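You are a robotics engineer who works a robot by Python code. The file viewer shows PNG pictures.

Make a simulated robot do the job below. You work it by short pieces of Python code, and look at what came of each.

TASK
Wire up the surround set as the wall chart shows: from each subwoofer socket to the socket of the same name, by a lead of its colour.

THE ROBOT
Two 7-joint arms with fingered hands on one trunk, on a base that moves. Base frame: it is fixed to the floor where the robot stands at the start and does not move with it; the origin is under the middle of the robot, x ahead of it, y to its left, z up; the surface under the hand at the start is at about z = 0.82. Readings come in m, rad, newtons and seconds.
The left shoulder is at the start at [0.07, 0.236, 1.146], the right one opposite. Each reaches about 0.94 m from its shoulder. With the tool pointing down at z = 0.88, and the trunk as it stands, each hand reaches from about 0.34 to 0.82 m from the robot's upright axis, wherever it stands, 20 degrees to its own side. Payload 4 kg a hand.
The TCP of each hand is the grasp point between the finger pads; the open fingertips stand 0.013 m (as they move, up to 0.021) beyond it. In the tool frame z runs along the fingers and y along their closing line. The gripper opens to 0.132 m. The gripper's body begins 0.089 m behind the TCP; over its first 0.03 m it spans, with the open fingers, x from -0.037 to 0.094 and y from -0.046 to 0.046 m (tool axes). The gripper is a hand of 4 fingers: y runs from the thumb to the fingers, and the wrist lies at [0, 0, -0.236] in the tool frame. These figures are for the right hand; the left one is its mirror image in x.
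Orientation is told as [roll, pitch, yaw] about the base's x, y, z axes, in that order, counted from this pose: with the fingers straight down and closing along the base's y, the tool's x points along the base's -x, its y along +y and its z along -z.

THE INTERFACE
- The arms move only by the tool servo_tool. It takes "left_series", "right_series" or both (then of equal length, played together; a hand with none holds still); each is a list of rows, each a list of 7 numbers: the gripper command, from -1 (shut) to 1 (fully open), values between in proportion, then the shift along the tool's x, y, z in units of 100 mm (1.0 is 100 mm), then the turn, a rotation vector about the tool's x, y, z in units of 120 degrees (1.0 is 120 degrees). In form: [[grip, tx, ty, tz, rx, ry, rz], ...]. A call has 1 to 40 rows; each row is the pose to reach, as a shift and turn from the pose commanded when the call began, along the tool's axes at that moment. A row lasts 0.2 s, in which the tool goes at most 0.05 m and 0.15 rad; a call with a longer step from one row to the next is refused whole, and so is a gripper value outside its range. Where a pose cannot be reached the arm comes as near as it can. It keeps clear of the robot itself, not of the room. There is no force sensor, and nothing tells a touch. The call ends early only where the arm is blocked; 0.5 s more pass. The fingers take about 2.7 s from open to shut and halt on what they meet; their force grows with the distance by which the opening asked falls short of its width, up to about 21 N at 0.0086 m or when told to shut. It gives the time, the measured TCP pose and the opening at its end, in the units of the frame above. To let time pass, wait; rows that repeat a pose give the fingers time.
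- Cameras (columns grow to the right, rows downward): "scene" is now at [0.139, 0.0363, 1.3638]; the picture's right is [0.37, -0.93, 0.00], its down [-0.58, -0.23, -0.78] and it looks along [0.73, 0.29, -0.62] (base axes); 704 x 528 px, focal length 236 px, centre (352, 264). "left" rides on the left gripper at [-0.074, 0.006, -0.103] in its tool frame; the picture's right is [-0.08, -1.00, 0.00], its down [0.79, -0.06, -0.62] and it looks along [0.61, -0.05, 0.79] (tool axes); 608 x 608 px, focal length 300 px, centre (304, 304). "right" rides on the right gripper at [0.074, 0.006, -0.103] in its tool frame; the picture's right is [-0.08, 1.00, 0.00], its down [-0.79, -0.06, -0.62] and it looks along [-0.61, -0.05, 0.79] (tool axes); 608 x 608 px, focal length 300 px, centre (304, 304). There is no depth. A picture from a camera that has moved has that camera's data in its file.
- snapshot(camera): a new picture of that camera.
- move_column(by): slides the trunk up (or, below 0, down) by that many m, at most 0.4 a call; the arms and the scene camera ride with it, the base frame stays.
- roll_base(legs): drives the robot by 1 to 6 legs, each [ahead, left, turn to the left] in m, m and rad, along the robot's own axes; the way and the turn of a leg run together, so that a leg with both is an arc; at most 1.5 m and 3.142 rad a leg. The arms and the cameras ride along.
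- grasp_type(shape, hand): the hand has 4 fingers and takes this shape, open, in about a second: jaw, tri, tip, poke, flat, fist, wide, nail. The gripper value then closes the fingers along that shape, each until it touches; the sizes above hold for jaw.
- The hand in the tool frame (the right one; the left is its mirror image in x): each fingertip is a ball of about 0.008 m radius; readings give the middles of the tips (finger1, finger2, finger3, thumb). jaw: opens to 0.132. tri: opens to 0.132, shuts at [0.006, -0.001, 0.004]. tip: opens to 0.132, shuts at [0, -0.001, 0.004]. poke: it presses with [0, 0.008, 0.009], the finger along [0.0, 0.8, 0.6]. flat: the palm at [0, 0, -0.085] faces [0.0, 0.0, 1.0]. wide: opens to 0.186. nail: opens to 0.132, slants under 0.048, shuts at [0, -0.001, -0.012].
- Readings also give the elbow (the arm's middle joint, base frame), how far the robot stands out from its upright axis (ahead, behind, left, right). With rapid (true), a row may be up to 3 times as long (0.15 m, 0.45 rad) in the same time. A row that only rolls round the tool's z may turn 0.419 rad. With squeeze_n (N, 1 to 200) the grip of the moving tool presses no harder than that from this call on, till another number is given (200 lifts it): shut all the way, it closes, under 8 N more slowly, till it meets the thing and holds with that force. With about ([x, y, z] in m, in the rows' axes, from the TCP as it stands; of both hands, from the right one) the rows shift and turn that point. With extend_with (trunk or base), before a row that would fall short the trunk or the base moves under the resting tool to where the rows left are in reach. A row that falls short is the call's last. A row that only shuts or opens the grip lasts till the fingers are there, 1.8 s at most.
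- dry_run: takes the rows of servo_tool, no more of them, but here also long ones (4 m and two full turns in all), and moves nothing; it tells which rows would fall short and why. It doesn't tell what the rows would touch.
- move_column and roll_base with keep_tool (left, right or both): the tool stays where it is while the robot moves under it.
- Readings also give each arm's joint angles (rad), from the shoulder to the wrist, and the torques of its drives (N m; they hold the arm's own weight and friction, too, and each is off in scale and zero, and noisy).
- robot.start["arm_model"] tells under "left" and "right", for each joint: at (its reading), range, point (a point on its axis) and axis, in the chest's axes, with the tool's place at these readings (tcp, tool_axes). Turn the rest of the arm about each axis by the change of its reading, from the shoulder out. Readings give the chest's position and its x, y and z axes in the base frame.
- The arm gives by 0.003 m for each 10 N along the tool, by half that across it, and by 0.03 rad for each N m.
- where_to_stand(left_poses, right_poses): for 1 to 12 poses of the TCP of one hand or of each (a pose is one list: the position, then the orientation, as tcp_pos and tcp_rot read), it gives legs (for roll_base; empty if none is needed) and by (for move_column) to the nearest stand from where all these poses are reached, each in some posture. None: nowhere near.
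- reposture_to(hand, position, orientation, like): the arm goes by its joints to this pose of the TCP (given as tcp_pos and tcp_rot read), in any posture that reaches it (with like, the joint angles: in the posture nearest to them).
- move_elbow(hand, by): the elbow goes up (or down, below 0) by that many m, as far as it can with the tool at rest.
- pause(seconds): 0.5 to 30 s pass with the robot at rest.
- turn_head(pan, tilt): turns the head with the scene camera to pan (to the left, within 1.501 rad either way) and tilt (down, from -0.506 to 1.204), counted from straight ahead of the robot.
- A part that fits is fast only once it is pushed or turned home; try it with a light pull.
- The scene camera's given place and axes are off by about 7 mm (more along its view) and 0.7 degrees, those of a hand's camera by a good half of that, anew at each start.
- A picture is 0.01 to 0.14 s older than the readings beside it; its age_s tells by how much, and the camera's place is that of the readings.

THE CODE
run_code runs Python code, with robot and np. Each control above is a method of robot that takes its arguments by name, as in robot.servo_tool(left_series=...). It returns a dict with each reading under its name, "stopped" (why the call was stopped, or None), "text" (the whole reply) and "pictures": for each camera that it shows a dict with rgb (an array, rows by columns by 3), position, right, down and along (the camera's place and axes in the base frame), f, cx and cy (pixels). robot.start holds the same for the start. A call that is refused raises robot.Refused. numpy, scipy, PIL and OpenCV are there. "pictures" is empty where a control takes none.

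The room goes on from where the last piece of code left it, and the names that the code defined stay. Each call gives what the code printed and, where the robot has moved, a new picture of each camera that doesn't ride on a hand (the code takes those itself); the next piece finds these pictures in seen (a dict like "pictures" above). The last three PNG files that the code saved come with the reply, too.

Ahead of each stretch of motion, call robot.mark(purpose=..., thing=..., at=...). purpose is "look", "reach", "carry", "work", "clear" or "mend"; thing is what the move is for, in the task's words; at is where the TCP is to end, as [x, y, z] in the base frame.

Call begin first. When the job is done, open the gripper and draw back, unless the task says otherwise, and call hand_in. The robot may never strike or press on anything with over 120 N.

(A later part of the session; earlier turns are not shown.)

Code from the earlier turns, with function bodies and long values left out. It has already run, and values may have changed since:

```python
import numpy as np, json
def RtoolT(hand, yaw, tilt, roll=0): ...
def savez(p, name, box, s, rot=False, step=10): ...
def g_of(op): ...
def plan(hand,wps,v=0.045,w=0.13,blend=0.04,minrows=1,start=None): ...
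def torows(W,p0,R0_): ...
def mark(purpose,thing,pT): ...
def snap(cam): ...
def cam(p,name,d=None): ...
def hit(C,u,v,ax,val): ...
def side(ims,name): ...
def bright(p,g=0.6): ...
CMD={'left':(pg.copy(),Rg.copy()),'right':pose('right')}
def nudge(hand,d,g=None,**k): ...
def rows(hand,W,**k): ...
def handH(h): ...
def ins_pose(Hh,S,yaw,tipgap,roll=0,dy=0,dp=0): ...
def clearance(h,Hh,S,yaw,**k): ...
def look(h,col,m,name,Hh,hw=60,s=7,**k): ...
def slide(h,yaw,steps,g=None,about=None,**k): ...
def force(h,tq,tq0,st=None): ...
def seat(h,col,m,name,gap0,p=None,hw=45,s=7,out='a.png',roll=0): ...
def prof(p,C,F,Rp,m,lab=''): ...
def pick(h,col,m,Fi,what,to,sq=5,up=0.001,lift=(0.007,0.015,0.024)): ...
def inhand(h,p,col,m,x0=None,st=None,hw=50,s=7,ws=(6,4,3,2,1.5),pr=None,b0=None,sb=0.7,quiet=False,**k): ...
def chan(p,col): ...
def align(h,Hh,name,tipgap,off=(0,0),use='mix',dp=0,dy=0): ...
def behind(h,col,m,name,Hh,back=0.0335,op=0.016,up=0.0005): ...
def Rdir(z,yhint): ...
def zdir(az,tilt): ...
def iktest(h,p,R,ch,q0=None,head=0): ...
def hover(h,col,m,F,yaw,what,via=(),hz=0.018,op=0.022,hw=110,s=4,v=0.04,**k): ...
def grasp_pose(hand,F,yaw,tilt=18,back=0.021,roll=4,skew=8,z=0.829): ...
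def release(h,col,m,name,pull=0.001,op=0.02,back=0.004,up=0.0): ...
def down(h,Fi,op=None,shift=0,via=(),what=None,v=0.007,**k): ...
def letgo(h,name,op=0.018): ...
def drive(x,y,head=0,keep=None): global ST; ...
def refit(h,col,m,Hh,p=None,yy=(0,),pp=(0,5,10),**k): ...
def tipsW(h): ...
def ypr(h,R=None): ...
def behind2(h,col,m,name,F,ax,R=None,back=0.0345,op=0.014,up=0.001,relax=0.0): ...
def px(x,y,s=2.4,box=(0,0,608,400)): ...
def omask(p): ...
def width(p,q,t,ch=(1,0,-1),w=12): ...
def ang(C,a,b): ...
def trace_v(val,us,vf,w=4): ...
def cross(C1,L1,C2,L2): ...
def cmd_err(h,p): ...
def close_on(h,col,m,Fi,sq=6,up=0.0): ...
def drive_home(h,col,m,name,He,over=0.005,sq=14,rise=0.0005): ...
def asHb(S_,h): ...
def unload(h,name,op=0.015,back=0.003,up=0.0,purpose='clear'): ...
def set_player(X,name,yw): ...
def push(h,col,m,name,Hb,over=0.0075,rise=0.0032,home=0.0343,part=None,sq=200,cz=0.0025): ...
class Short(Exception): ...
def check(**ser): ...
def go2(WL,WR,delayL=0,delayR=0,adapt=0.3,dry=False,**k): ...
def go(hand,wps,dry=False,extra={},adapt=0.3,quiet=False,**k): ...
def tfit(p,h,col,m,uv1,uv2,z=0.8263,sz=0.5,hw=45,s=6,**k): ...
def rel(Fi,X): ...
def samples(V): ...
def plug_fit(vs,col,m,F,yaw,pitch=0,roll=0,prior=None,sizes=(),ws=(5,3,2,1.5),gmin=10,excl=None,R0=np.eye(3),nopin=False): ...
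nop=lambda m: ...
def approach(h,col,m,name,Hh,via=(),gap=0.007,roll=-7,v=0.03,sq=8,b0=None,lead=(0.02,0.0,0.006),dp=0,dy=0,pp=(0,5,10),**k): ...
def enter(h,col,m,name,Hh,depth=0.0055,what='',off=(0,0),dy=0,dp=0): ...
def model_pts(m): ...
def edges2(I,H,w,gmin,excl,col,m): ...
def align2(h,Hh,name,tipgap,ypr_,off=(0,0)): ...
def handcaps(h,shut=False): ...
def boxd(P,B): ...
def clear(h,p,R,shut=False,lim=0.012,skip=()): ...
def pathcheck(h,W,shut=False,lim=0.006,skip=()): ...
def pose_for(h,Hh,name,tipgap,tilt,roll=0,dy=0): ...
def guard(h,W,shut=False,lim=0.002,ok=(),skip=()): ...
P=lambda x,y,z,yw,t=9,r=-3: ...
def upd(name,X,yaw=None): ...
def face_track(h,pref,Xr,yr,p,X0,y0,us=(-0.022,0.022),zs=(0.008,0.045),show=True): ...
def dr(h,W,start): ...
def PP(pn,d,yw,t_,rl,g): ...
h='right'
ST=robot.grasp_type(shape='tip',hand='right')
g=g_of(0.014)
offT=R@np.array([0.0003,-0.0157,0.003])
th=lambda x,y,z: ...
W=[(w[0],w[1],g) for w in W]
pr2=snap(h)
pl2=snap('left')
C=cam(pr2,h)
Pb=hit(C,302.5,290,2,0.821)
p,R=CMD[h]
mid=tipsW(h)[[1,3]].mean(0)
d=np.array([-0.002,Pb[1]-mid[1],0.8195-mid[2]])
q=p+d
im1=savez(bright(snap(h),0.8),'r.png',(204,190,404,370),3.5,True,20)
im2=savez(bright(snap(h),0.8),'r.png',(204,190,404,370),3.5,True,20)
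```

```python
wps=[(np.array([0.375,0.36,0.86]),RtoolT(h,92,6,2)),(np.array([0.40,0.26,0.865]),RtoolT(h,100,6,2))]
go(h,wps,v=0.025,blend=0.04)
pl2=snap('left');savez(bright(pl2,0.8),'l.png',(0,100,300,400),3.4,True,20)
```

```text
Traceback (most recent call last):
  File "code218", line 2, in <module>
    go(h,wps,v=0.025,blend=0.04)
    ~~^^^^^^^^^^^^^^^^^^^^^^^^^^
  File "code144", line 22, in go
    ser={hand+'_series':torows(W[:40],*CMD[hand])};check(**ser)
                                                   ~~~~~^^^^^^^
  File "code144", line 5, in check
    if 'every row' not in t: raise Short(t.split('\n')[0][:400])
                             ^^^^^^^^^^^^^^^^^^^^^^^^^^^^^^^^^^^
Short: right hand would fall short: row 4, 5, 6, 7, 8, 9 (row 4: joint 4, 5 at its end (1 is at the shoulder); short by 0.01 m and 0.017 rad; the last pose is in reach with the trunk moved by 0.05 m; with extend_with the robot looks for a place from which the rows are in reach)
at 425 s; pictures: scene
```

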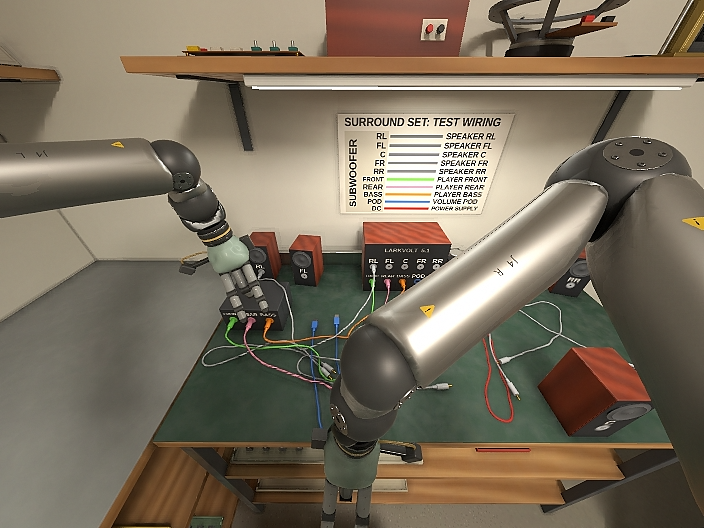

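```python
ok=None
for rl,t_ in [(14,3),(20,0),(26,0)]:
    wps=[(np.array([0.375,0.36,0.86]),RtoolT(h,92,t_,rl*0.8)),(np.array([0.40,0.26,0.865]),RtoolT(h,96,t_,rl))]
    try: go(h,wps,v=0.025,blend=0.04,dry=True);ok=wps;print(rl,t_);break
    except Short as e: print(rl,str(e)[:150])
if ok:
    go(h,ok,v=0.025,blend=0.04)
    pl2=snap('left');savez(bright(pl2,0.8),'l.png',(0,100,300,400),3.4,True,20)
```

```text
9 rows ok
14 3
right t 427.5 p [0.3996 0.2593 0.8657] open 0.0 q [ 2.12  0.68 -2.1   2.41 -1.1   0.4  -0.  ] elb [ 0.41 -0.01  1.28] stopped None
  err [-0.4 -0.7  0.7] [-0.26 -0.18  0.16] tq [14.76 -0.41  6.   -3.03 -0.27  0.34  0.03]
at 428 s; pictures: scene, l.png
```

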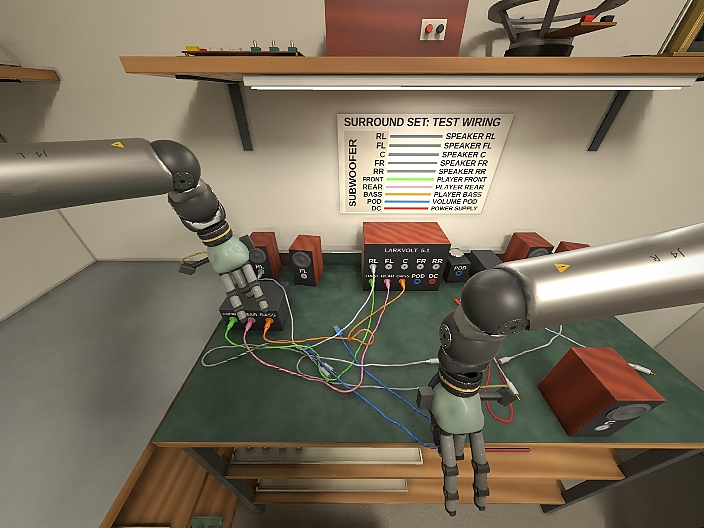

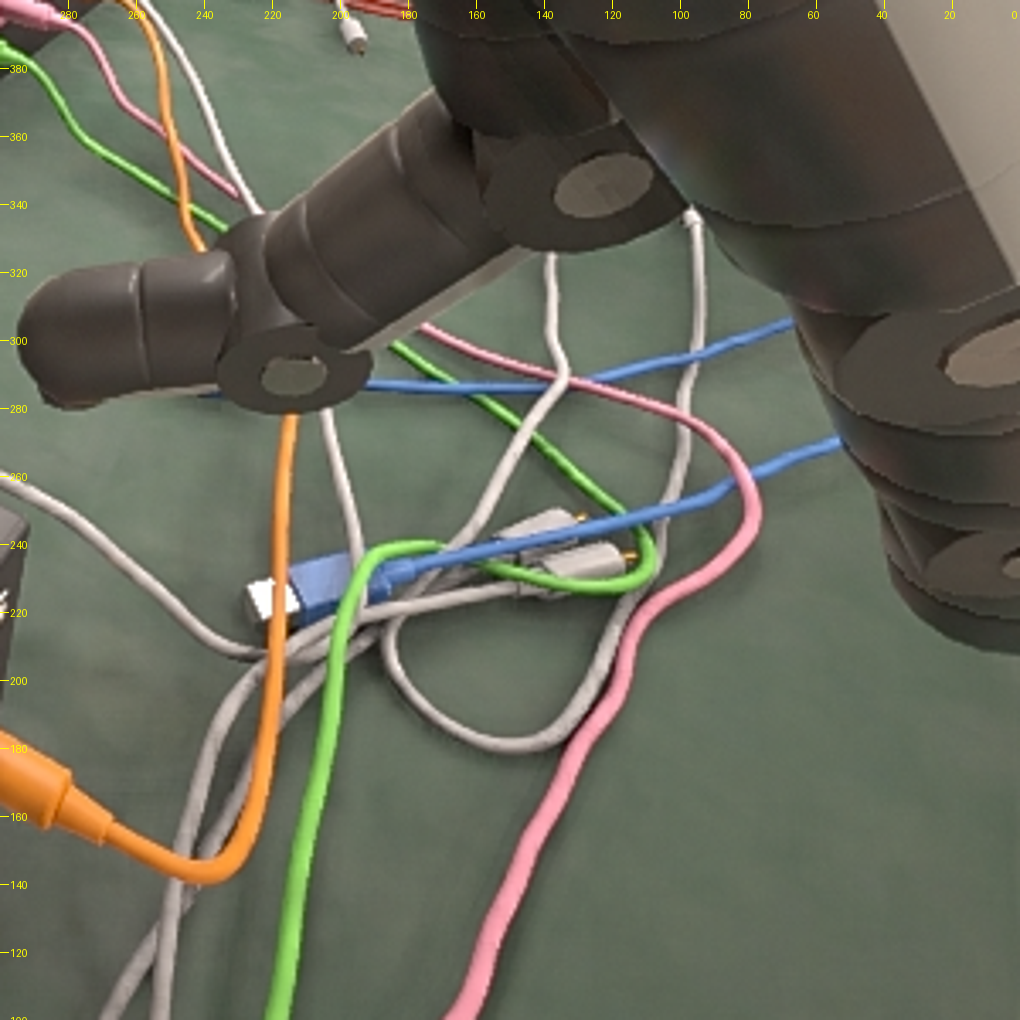

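```python
wps=[(np.array([0.425,0.16,0.90]),RtoolT(h,96,3,14)),(np.array([0.47,0.09,1.01]),RtoolT(h,96,6,8))]
W=plan(h,wps,start=CMD[h],v=0.025,blend=0.04);guard(h,W,True,lim=0.015)
go(h,wps,v=0.025,blend=0.04)
pl2=snap('left');side([savez(bright(pl2,0.8),'l.png',(0,150,300,450),2.7,True,20),savez(bright(snap(h),0.8),'r.png',(0,0,608,608),1.33,True,50)],'a.png')
```

```text
right t 430.9 p [0.4711 0.0895 1.0079] open 0.0 q [ 2.74  1.   -2.46  2.14 -1.46  0.72 -0.78] elb [ 0.26 -0.1   1.33] stopped None
  err [ 1.1 -0.5 -2.1] [-0.16  0.02  0.17] tq [10.89 -8.88  6.95 -5.38 -0.36 -0.01  0.09]
at 431 s; pictures: scene, l.png, r.png, a.png
```

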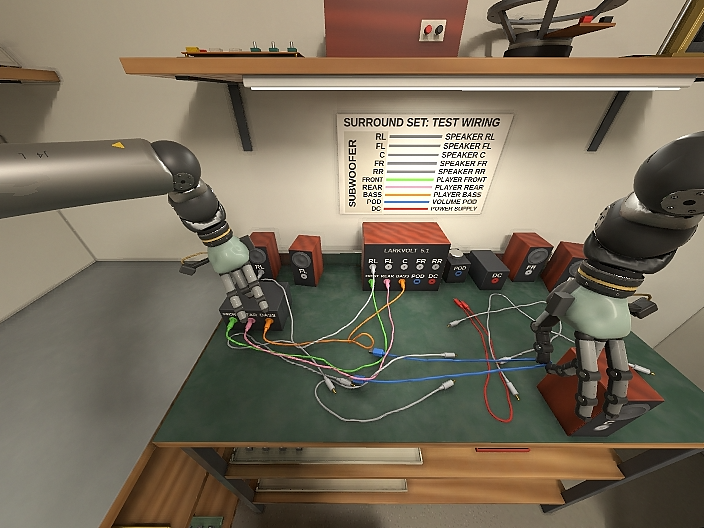

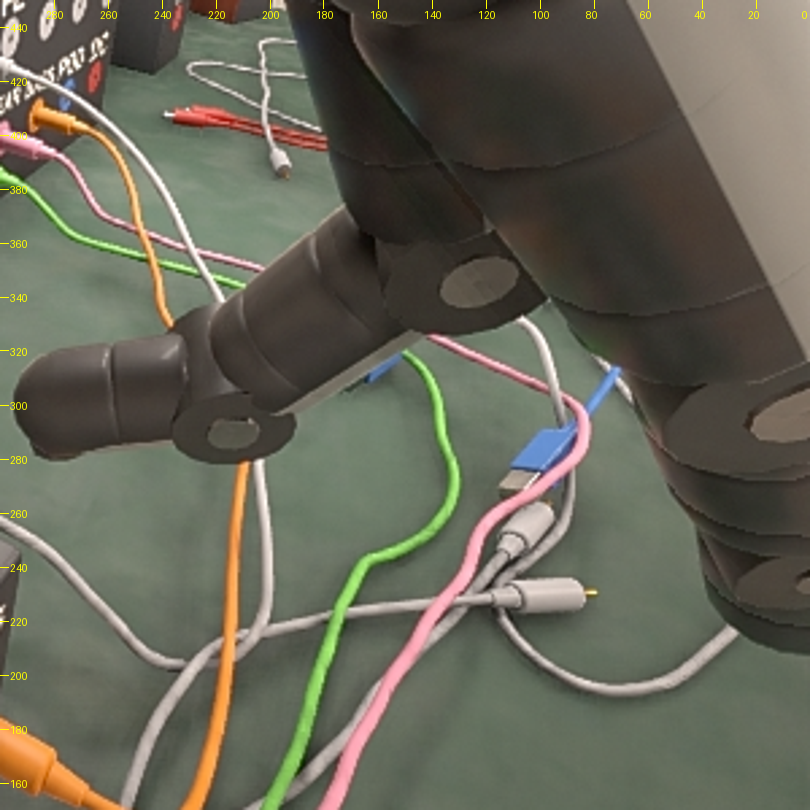

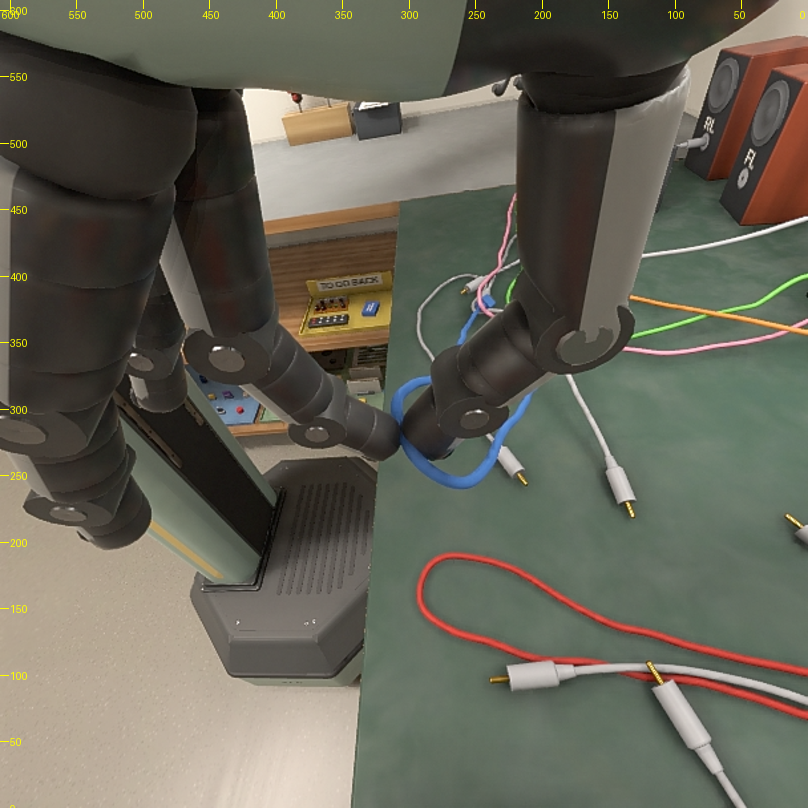

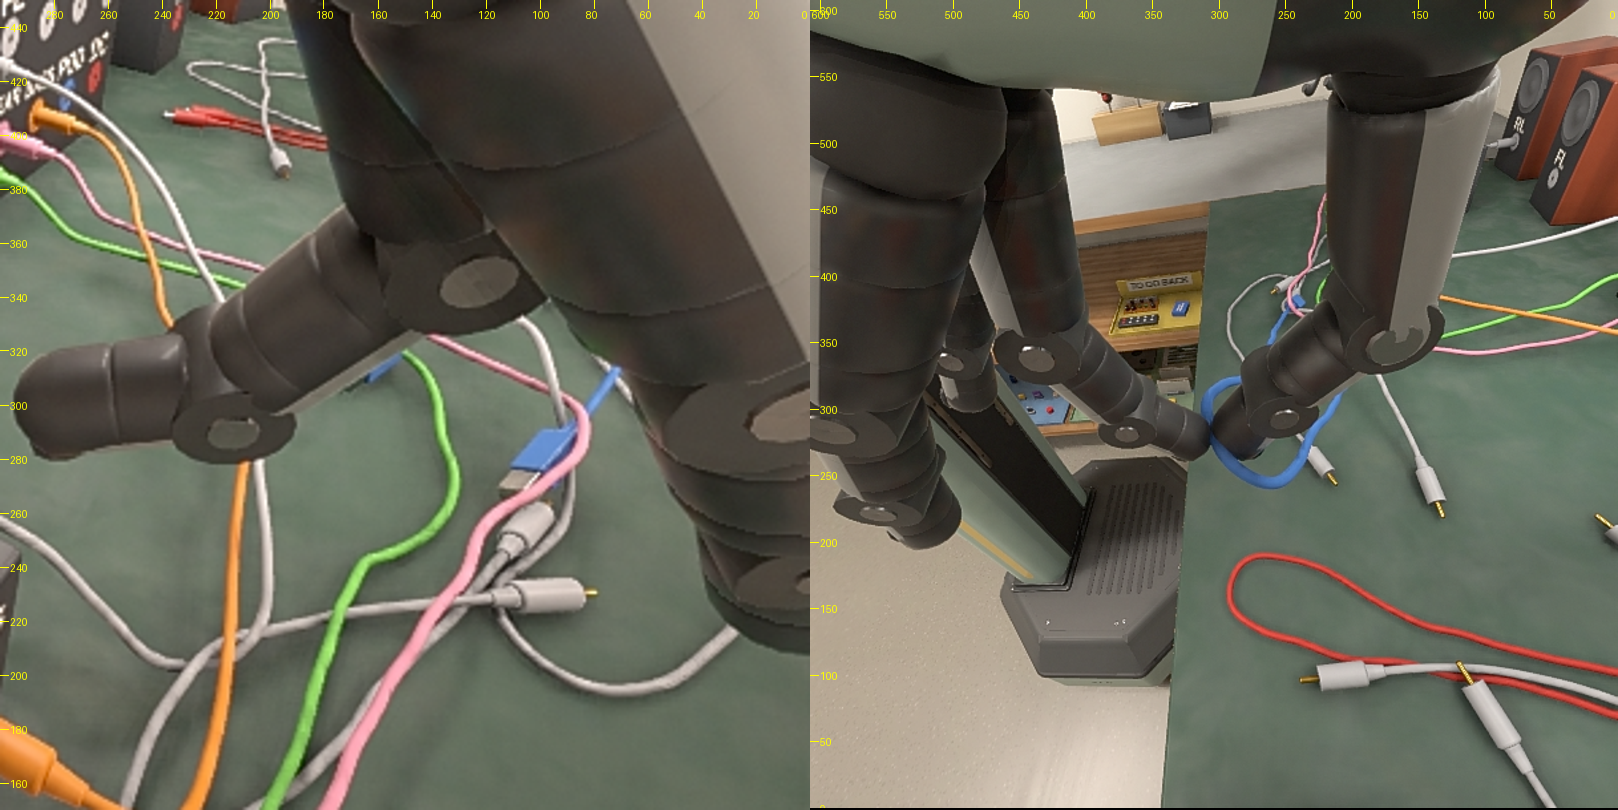

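```python
ps=snap('scene');savez(ps,'s.png',(210,290,480,440),5,False,20);savez(bright(snap(h),0.8),'r.png',(110,230,330,440),5,True,20)
```

```text
at 431 s; pictures: s.png, r.png
```

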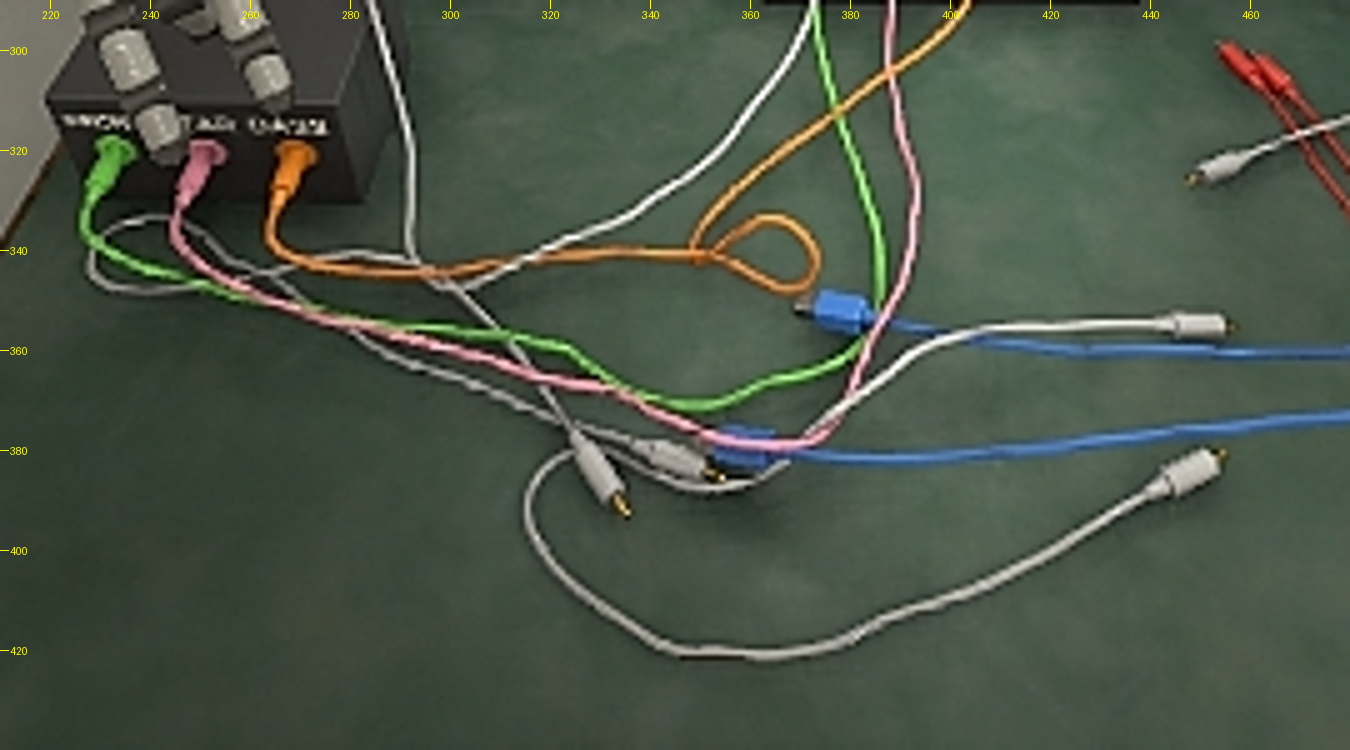

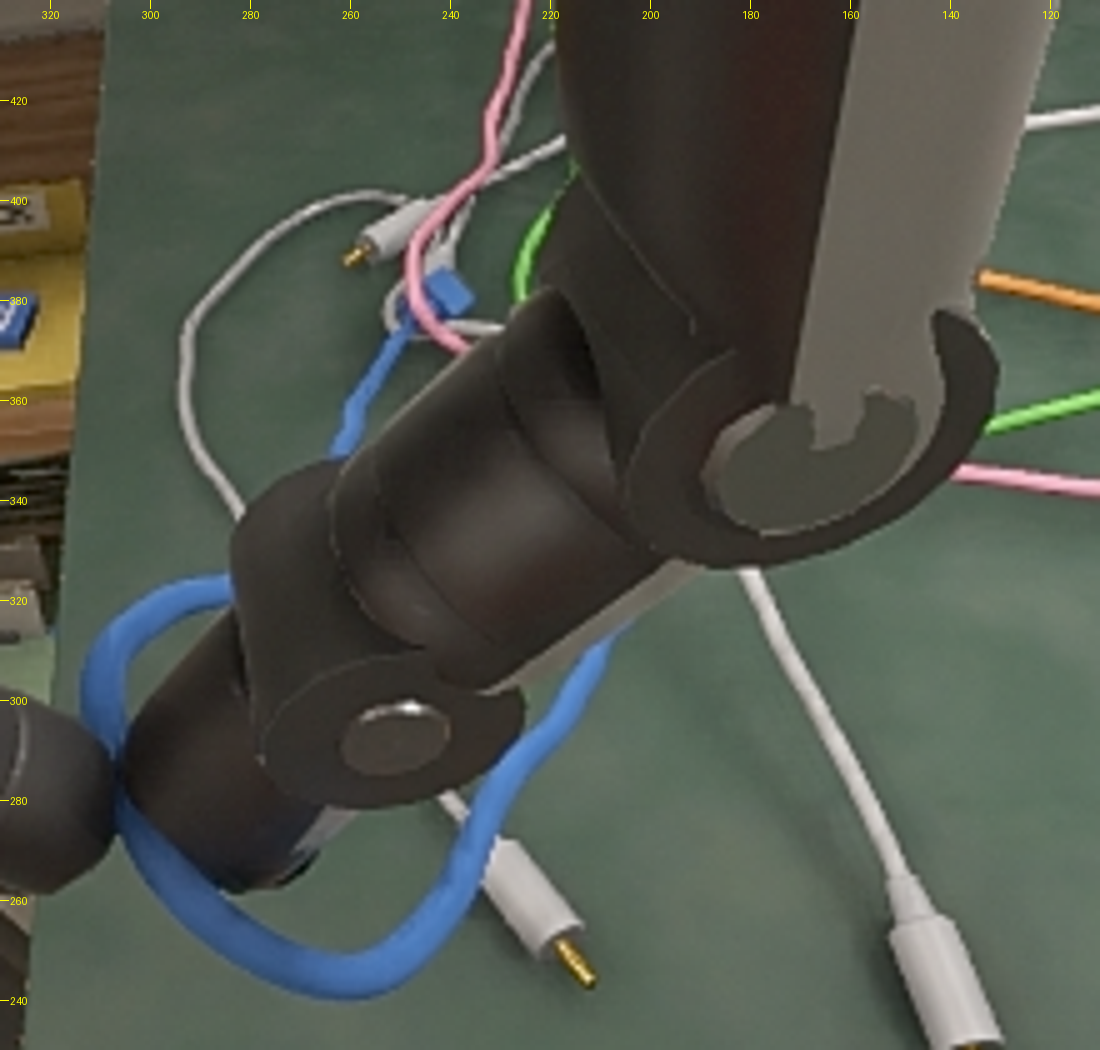

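```python
wps=[(np.array([0.56,0.05,1.02]),RtoolT(h,98,4,8)),(np.array([0.72,0.04,1.04]),RtoolT(h,105,4,0)),(np.array([0.745,-0.03,1.01]),RtoolT(h,105,4,-4))]
W=plan(h,wps,start=CMD[h],v=0.03,blend=0.05);guard(h,W,True,lim=0.015)
go(h,wps,v=0.03,blend=0.05)
ps=snap('scene');savez(ps,'s.png',(210,270,520,440),4.4,False,20);savez(bright(snap(h),0.8),'r.png',(0,0,608,608),1.5,True,50)
```

```text
right t 434.5 p [ 0.7445 -0.0329  1.0103] open 0.0 q [ 2.14  0.5  -2.57  0.76 -1.4   0.91 -1.74] elb [0.44 0.03 1.29] stopped None
  err [-0.5 -2.9  0.3] [ 0.12 -0.15  0.17] tq [23.28 -3.77  3.47 -6.81 -0.03 -0.29  0.12]
at 435 s; pictures: scene, s.png, r.png
```

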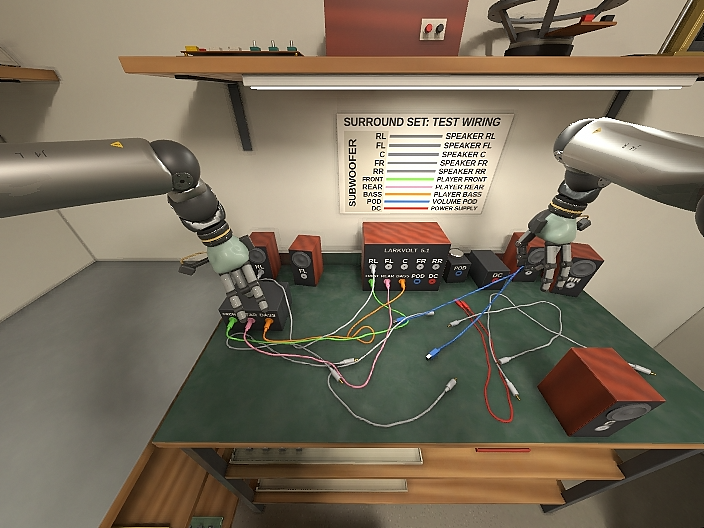

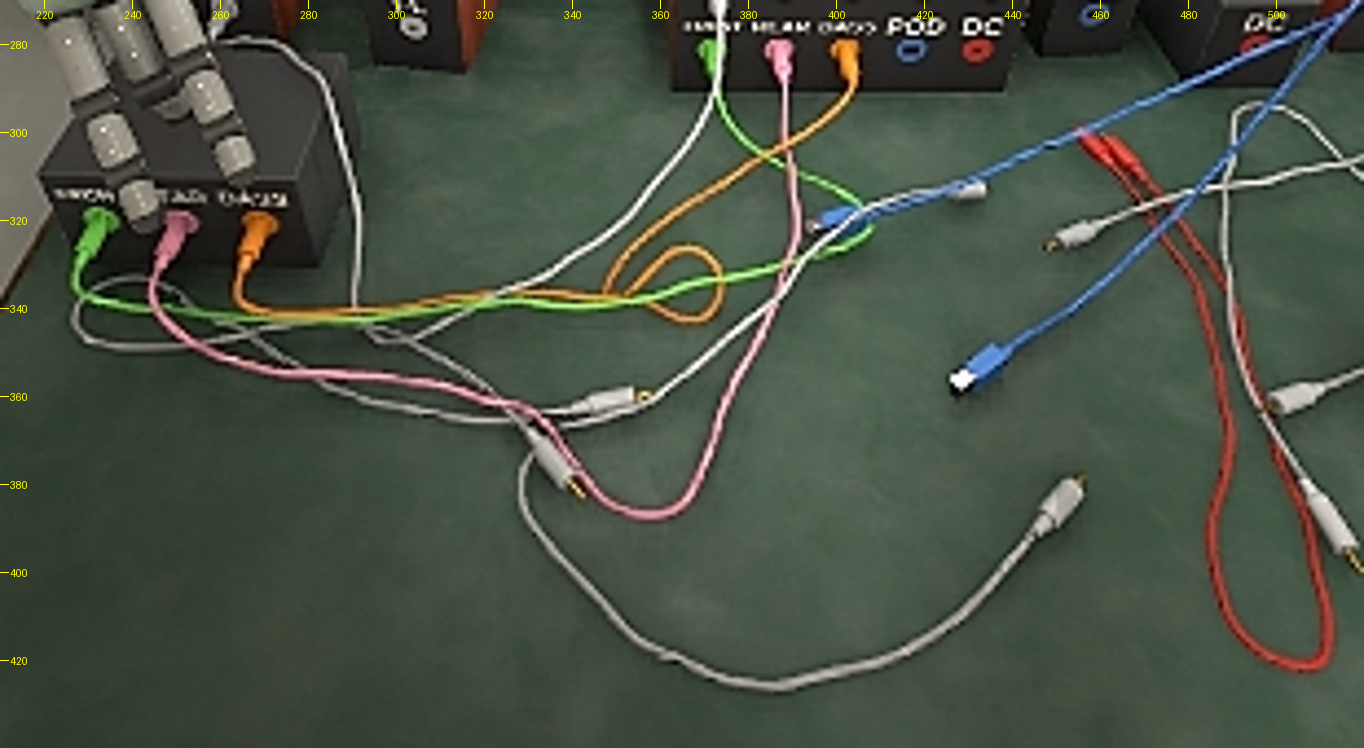

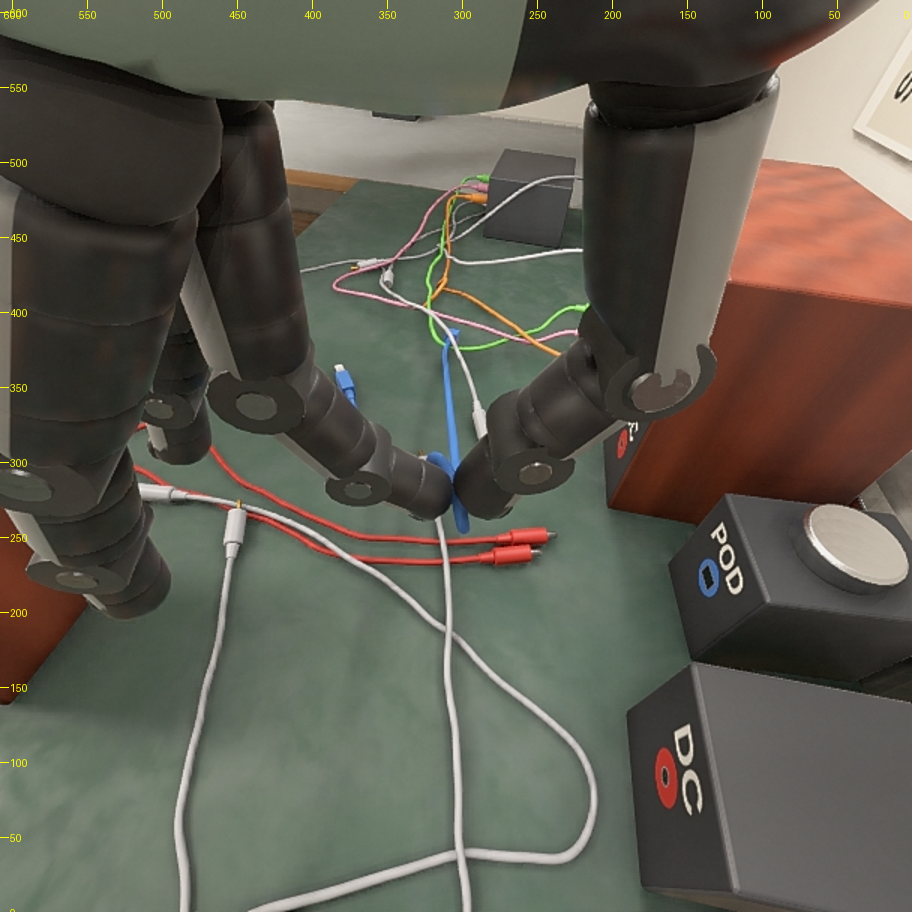

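```python
pr2=snap(h);pl2=snap('left');side([savez(bright(pr2,0.8),'r.png',(250,310,370,440),7,True,10),savez(bright(pl2,0.8),'l.png',(130,300,290,430),7,True,10)],'a.png');print(ST['right_joint torques'])
```

```text
[23.28, -3.77, 3.47, -6.81, -0.03, -0.29, 0.12]
at 435 s; pictures: r.png, l.png, a.png
```

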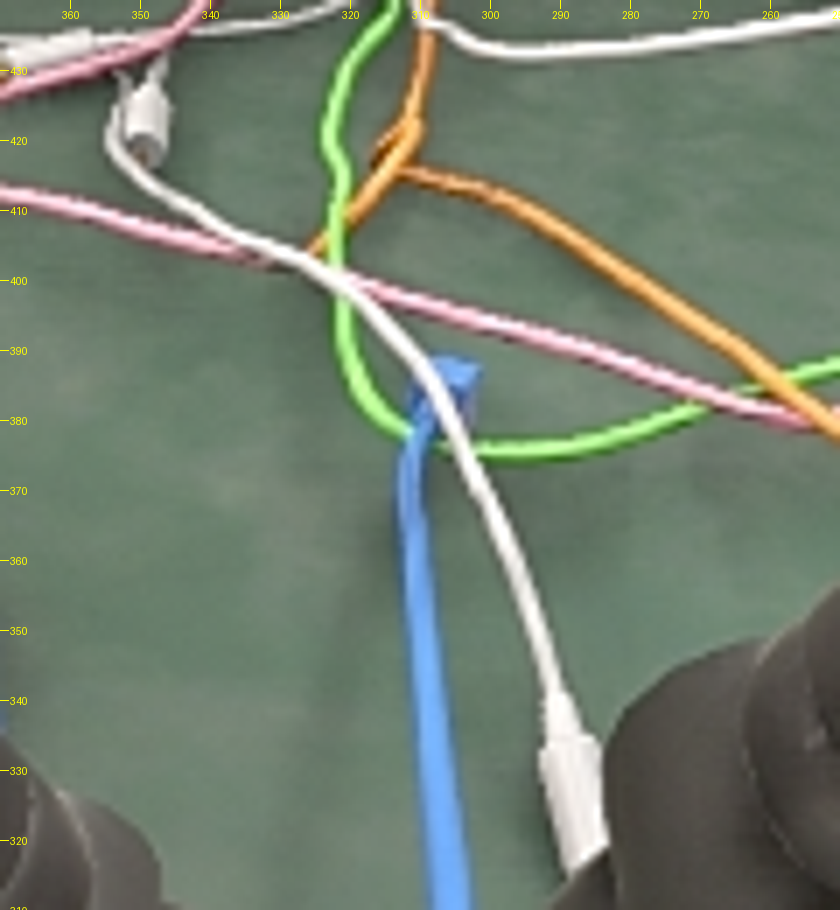

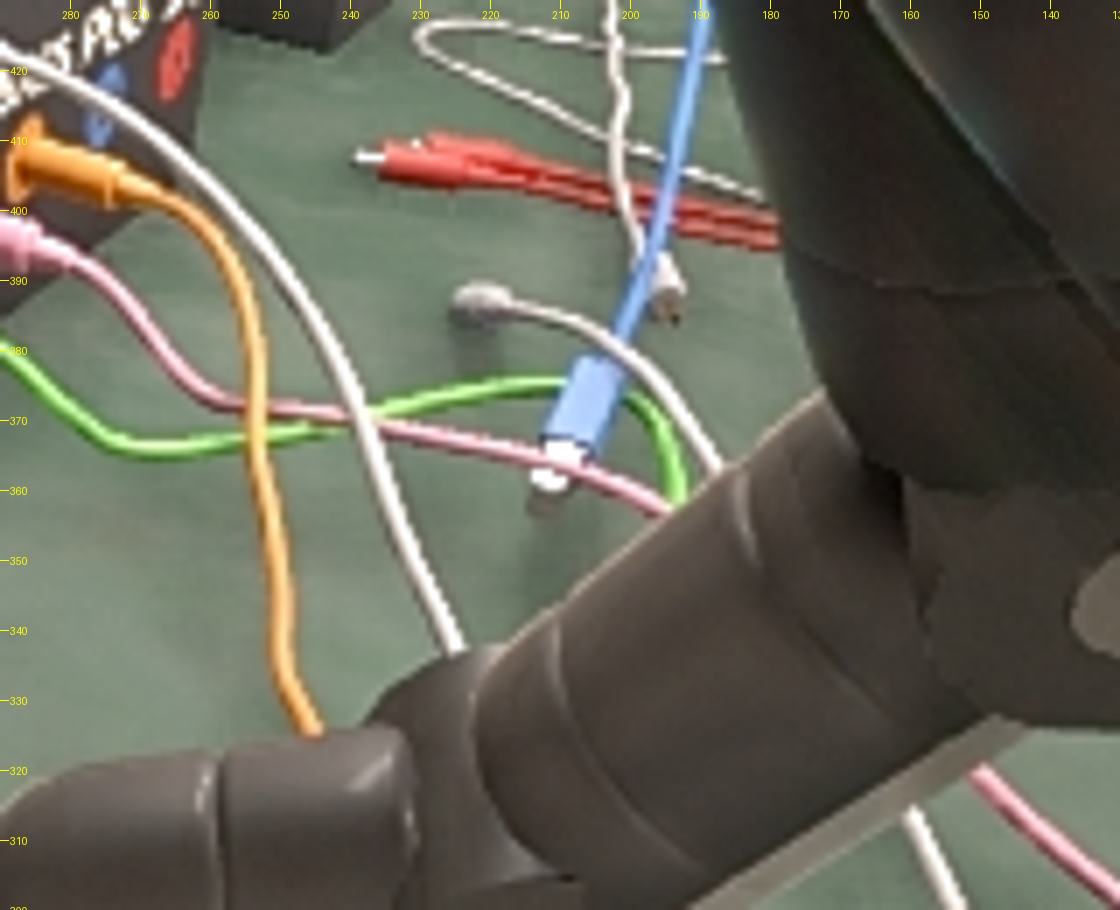

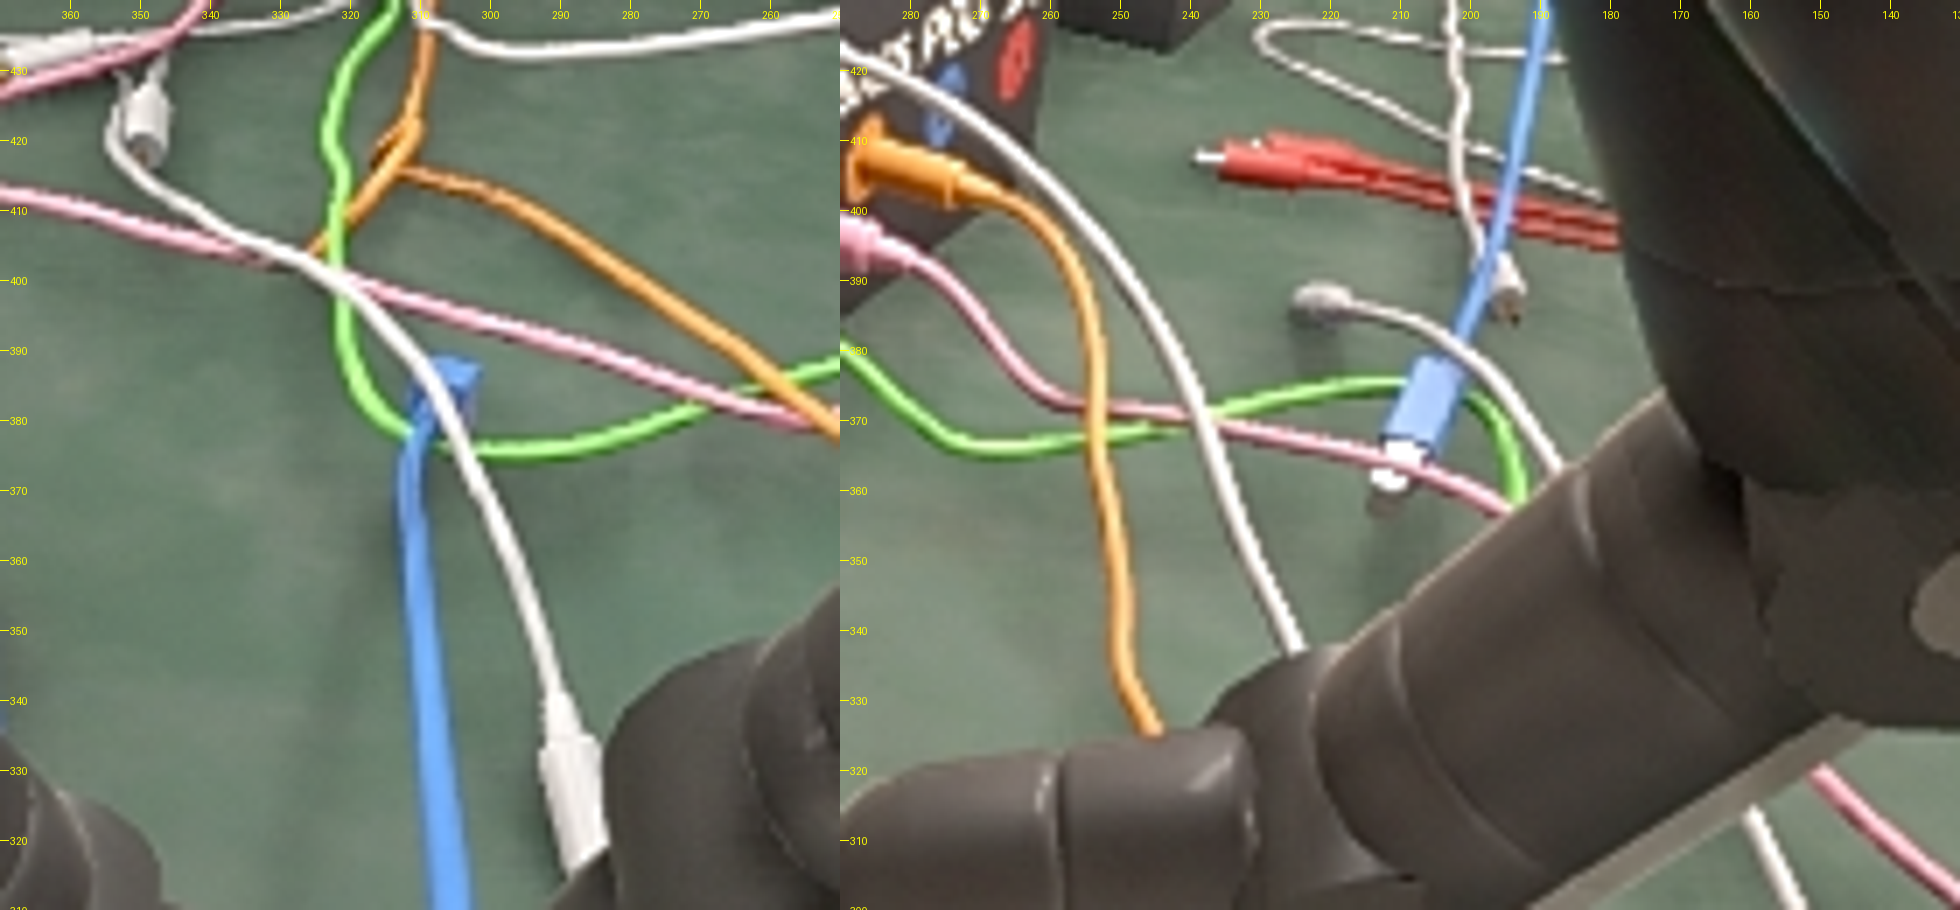

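```python
wps=[(np.array([0.725,-0.07,0.945]),RtoolT(h,100,5,0)),(np.array([0.705,-0.092,0.895]),RtoolT(h,95,6,2))]
W=plan(h,wps,start=CMD[h],v=0.016,blend=0.03);guard(h,W,True,lim=0.015)
go(h,wps,v=0.016,blend=0.03,extra=dict(squeeze_n=3))
pr2=snap(h);pl2=snap('left');side([savez(bright(pr2,0.8),'r.png',(200,250,420,500),4,True,20),savez(bright(pl2,0.8),'l.png',(130,300,290,430),6,True,10)],'a.png')
```

```text
right t 437.4 p [ 0.7055 -0.0912  0.8934] open 0.0 q [ 1.94  0.65 -2.49  0.74 -1.36  0.8  -1.64] elb [ 0.44 -0.01  1.23] stopped None
  err [ 0.5  0.8 -1.6] [ 0.14 -0.11  0.01] tq [22.43 -2.87  3.   -7.17 -0.22 -0.49  0.04]
at 438 s; pictures: scene, r.png, l.png, a.png
```

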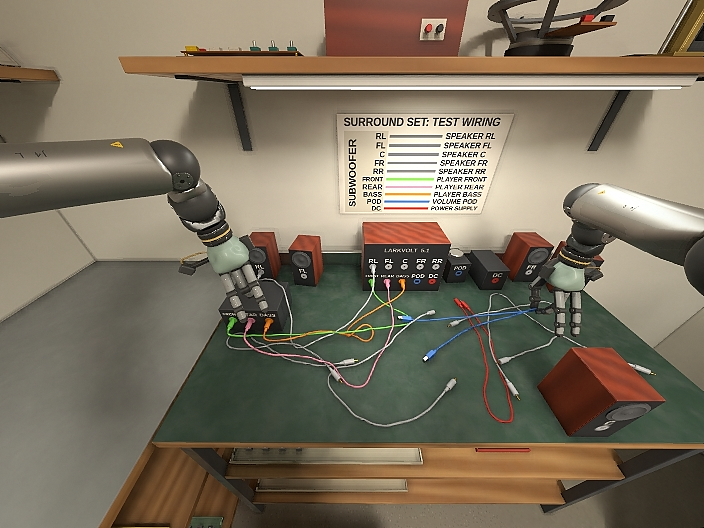

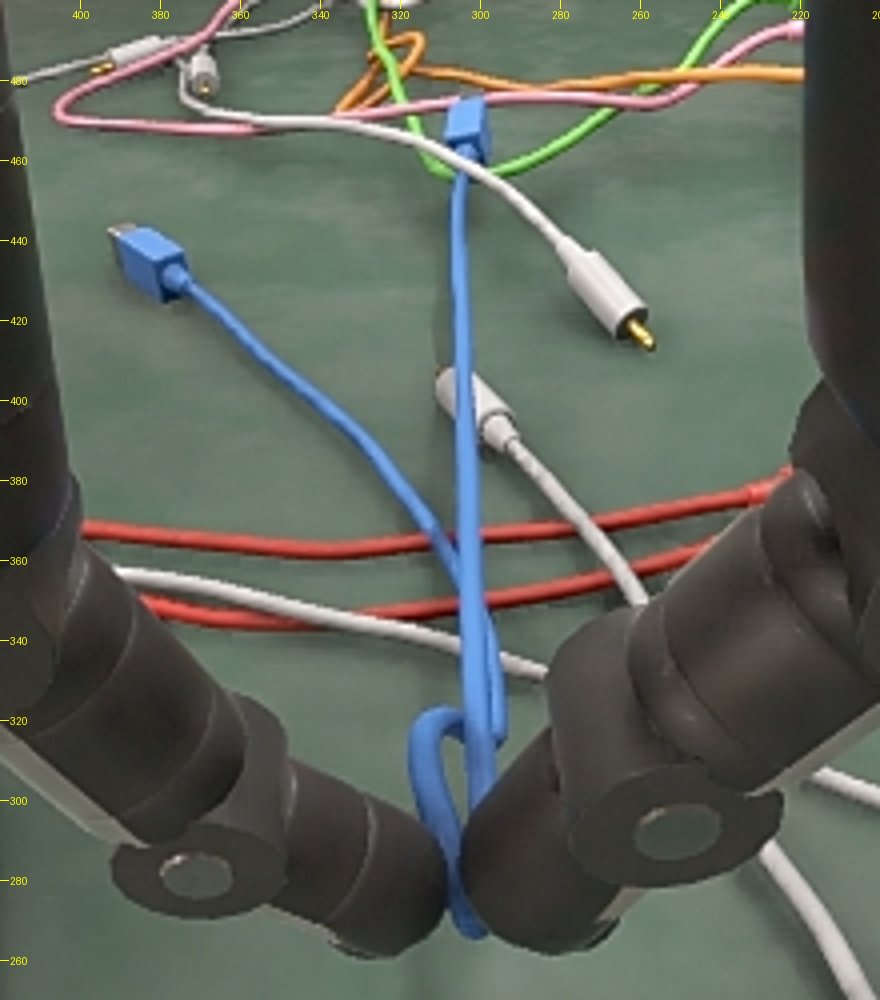

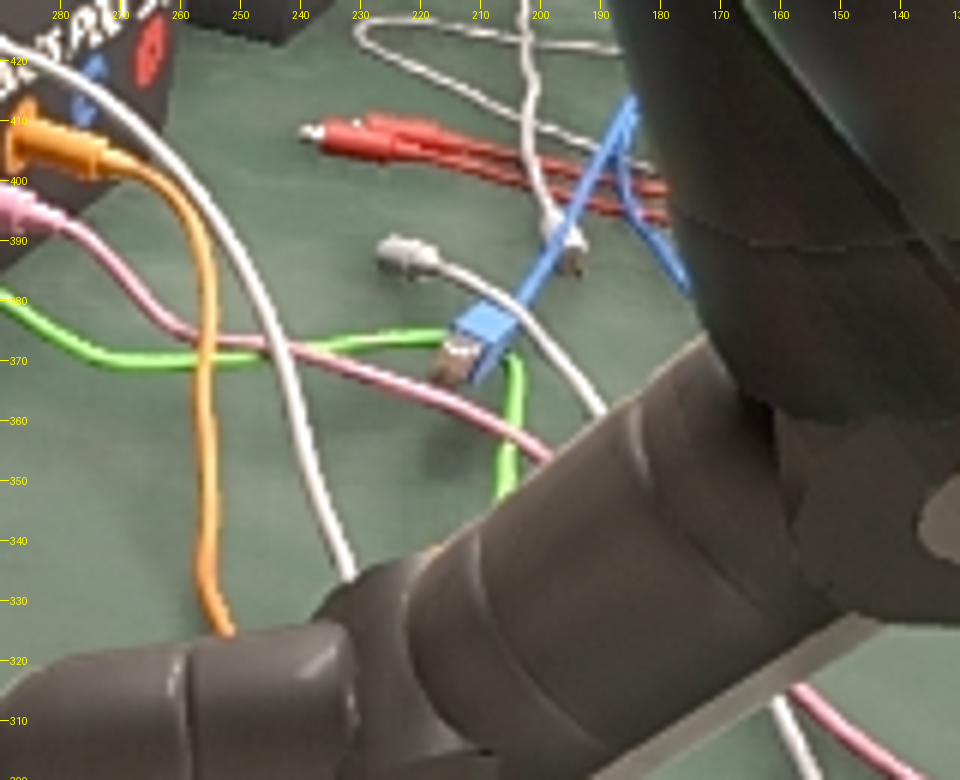

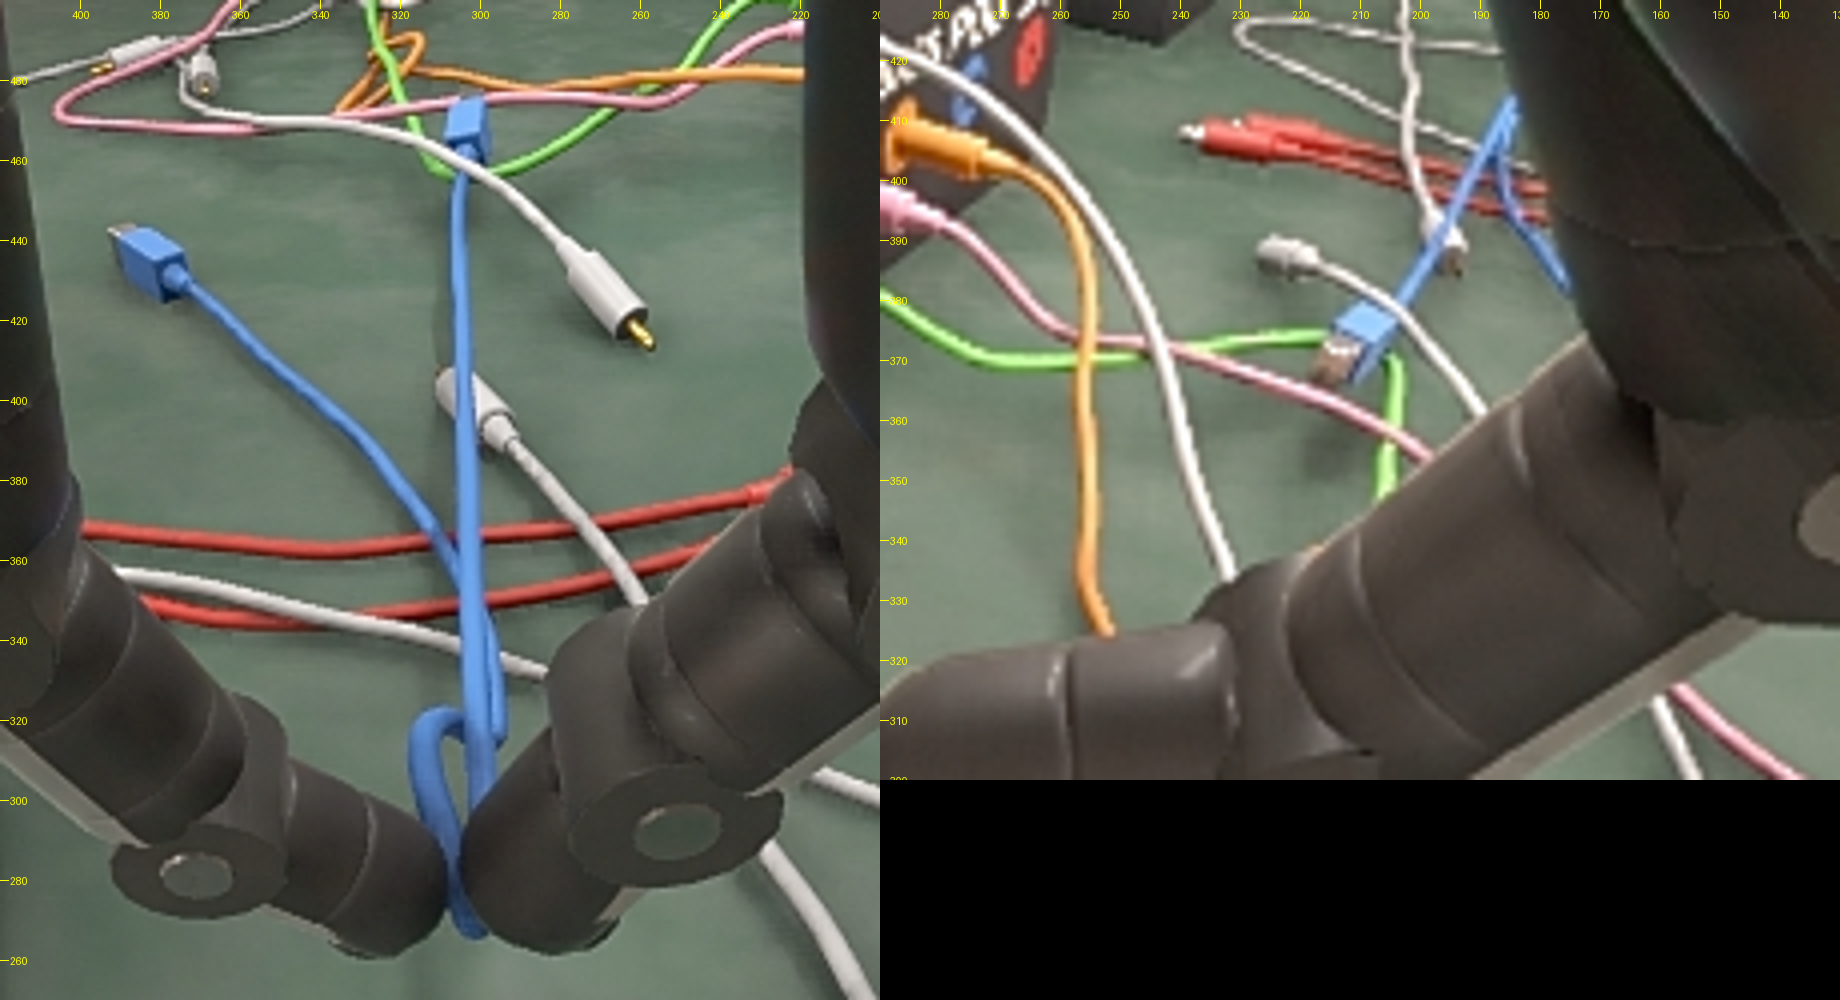

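```python
tq0=np.array(ST['right_joint torques']);slide(h,-90,[(6,0,0),(13,0,0),(19,0,0),(25,0,0)]);print(force(h,ST['right_joint torques'],tq0))
pr2=snap(h);pl2=snap('left');side([savez(bright(pr2,0.8),'r.png',(200,250,420,500),4,True,20),savez(bright(pl2,0.8),'l.png',(130,300,330,450),5,True,10)],'a.png')
```

```text
t 439.1 err [ 0.8  2.  -1.1] [ 0.17 -0.18  0.05] open 0.0 [-0.0002  0.0071  0.0062  0.0005 -0.0108  0.0047] tq [23.28  1.5  -0.25 -9.12 -0.05 -1.75  0.07]
[-0.5 -6.1  1.7]
at 439 s; pictures: scene, r.png, l.png, a.png
```

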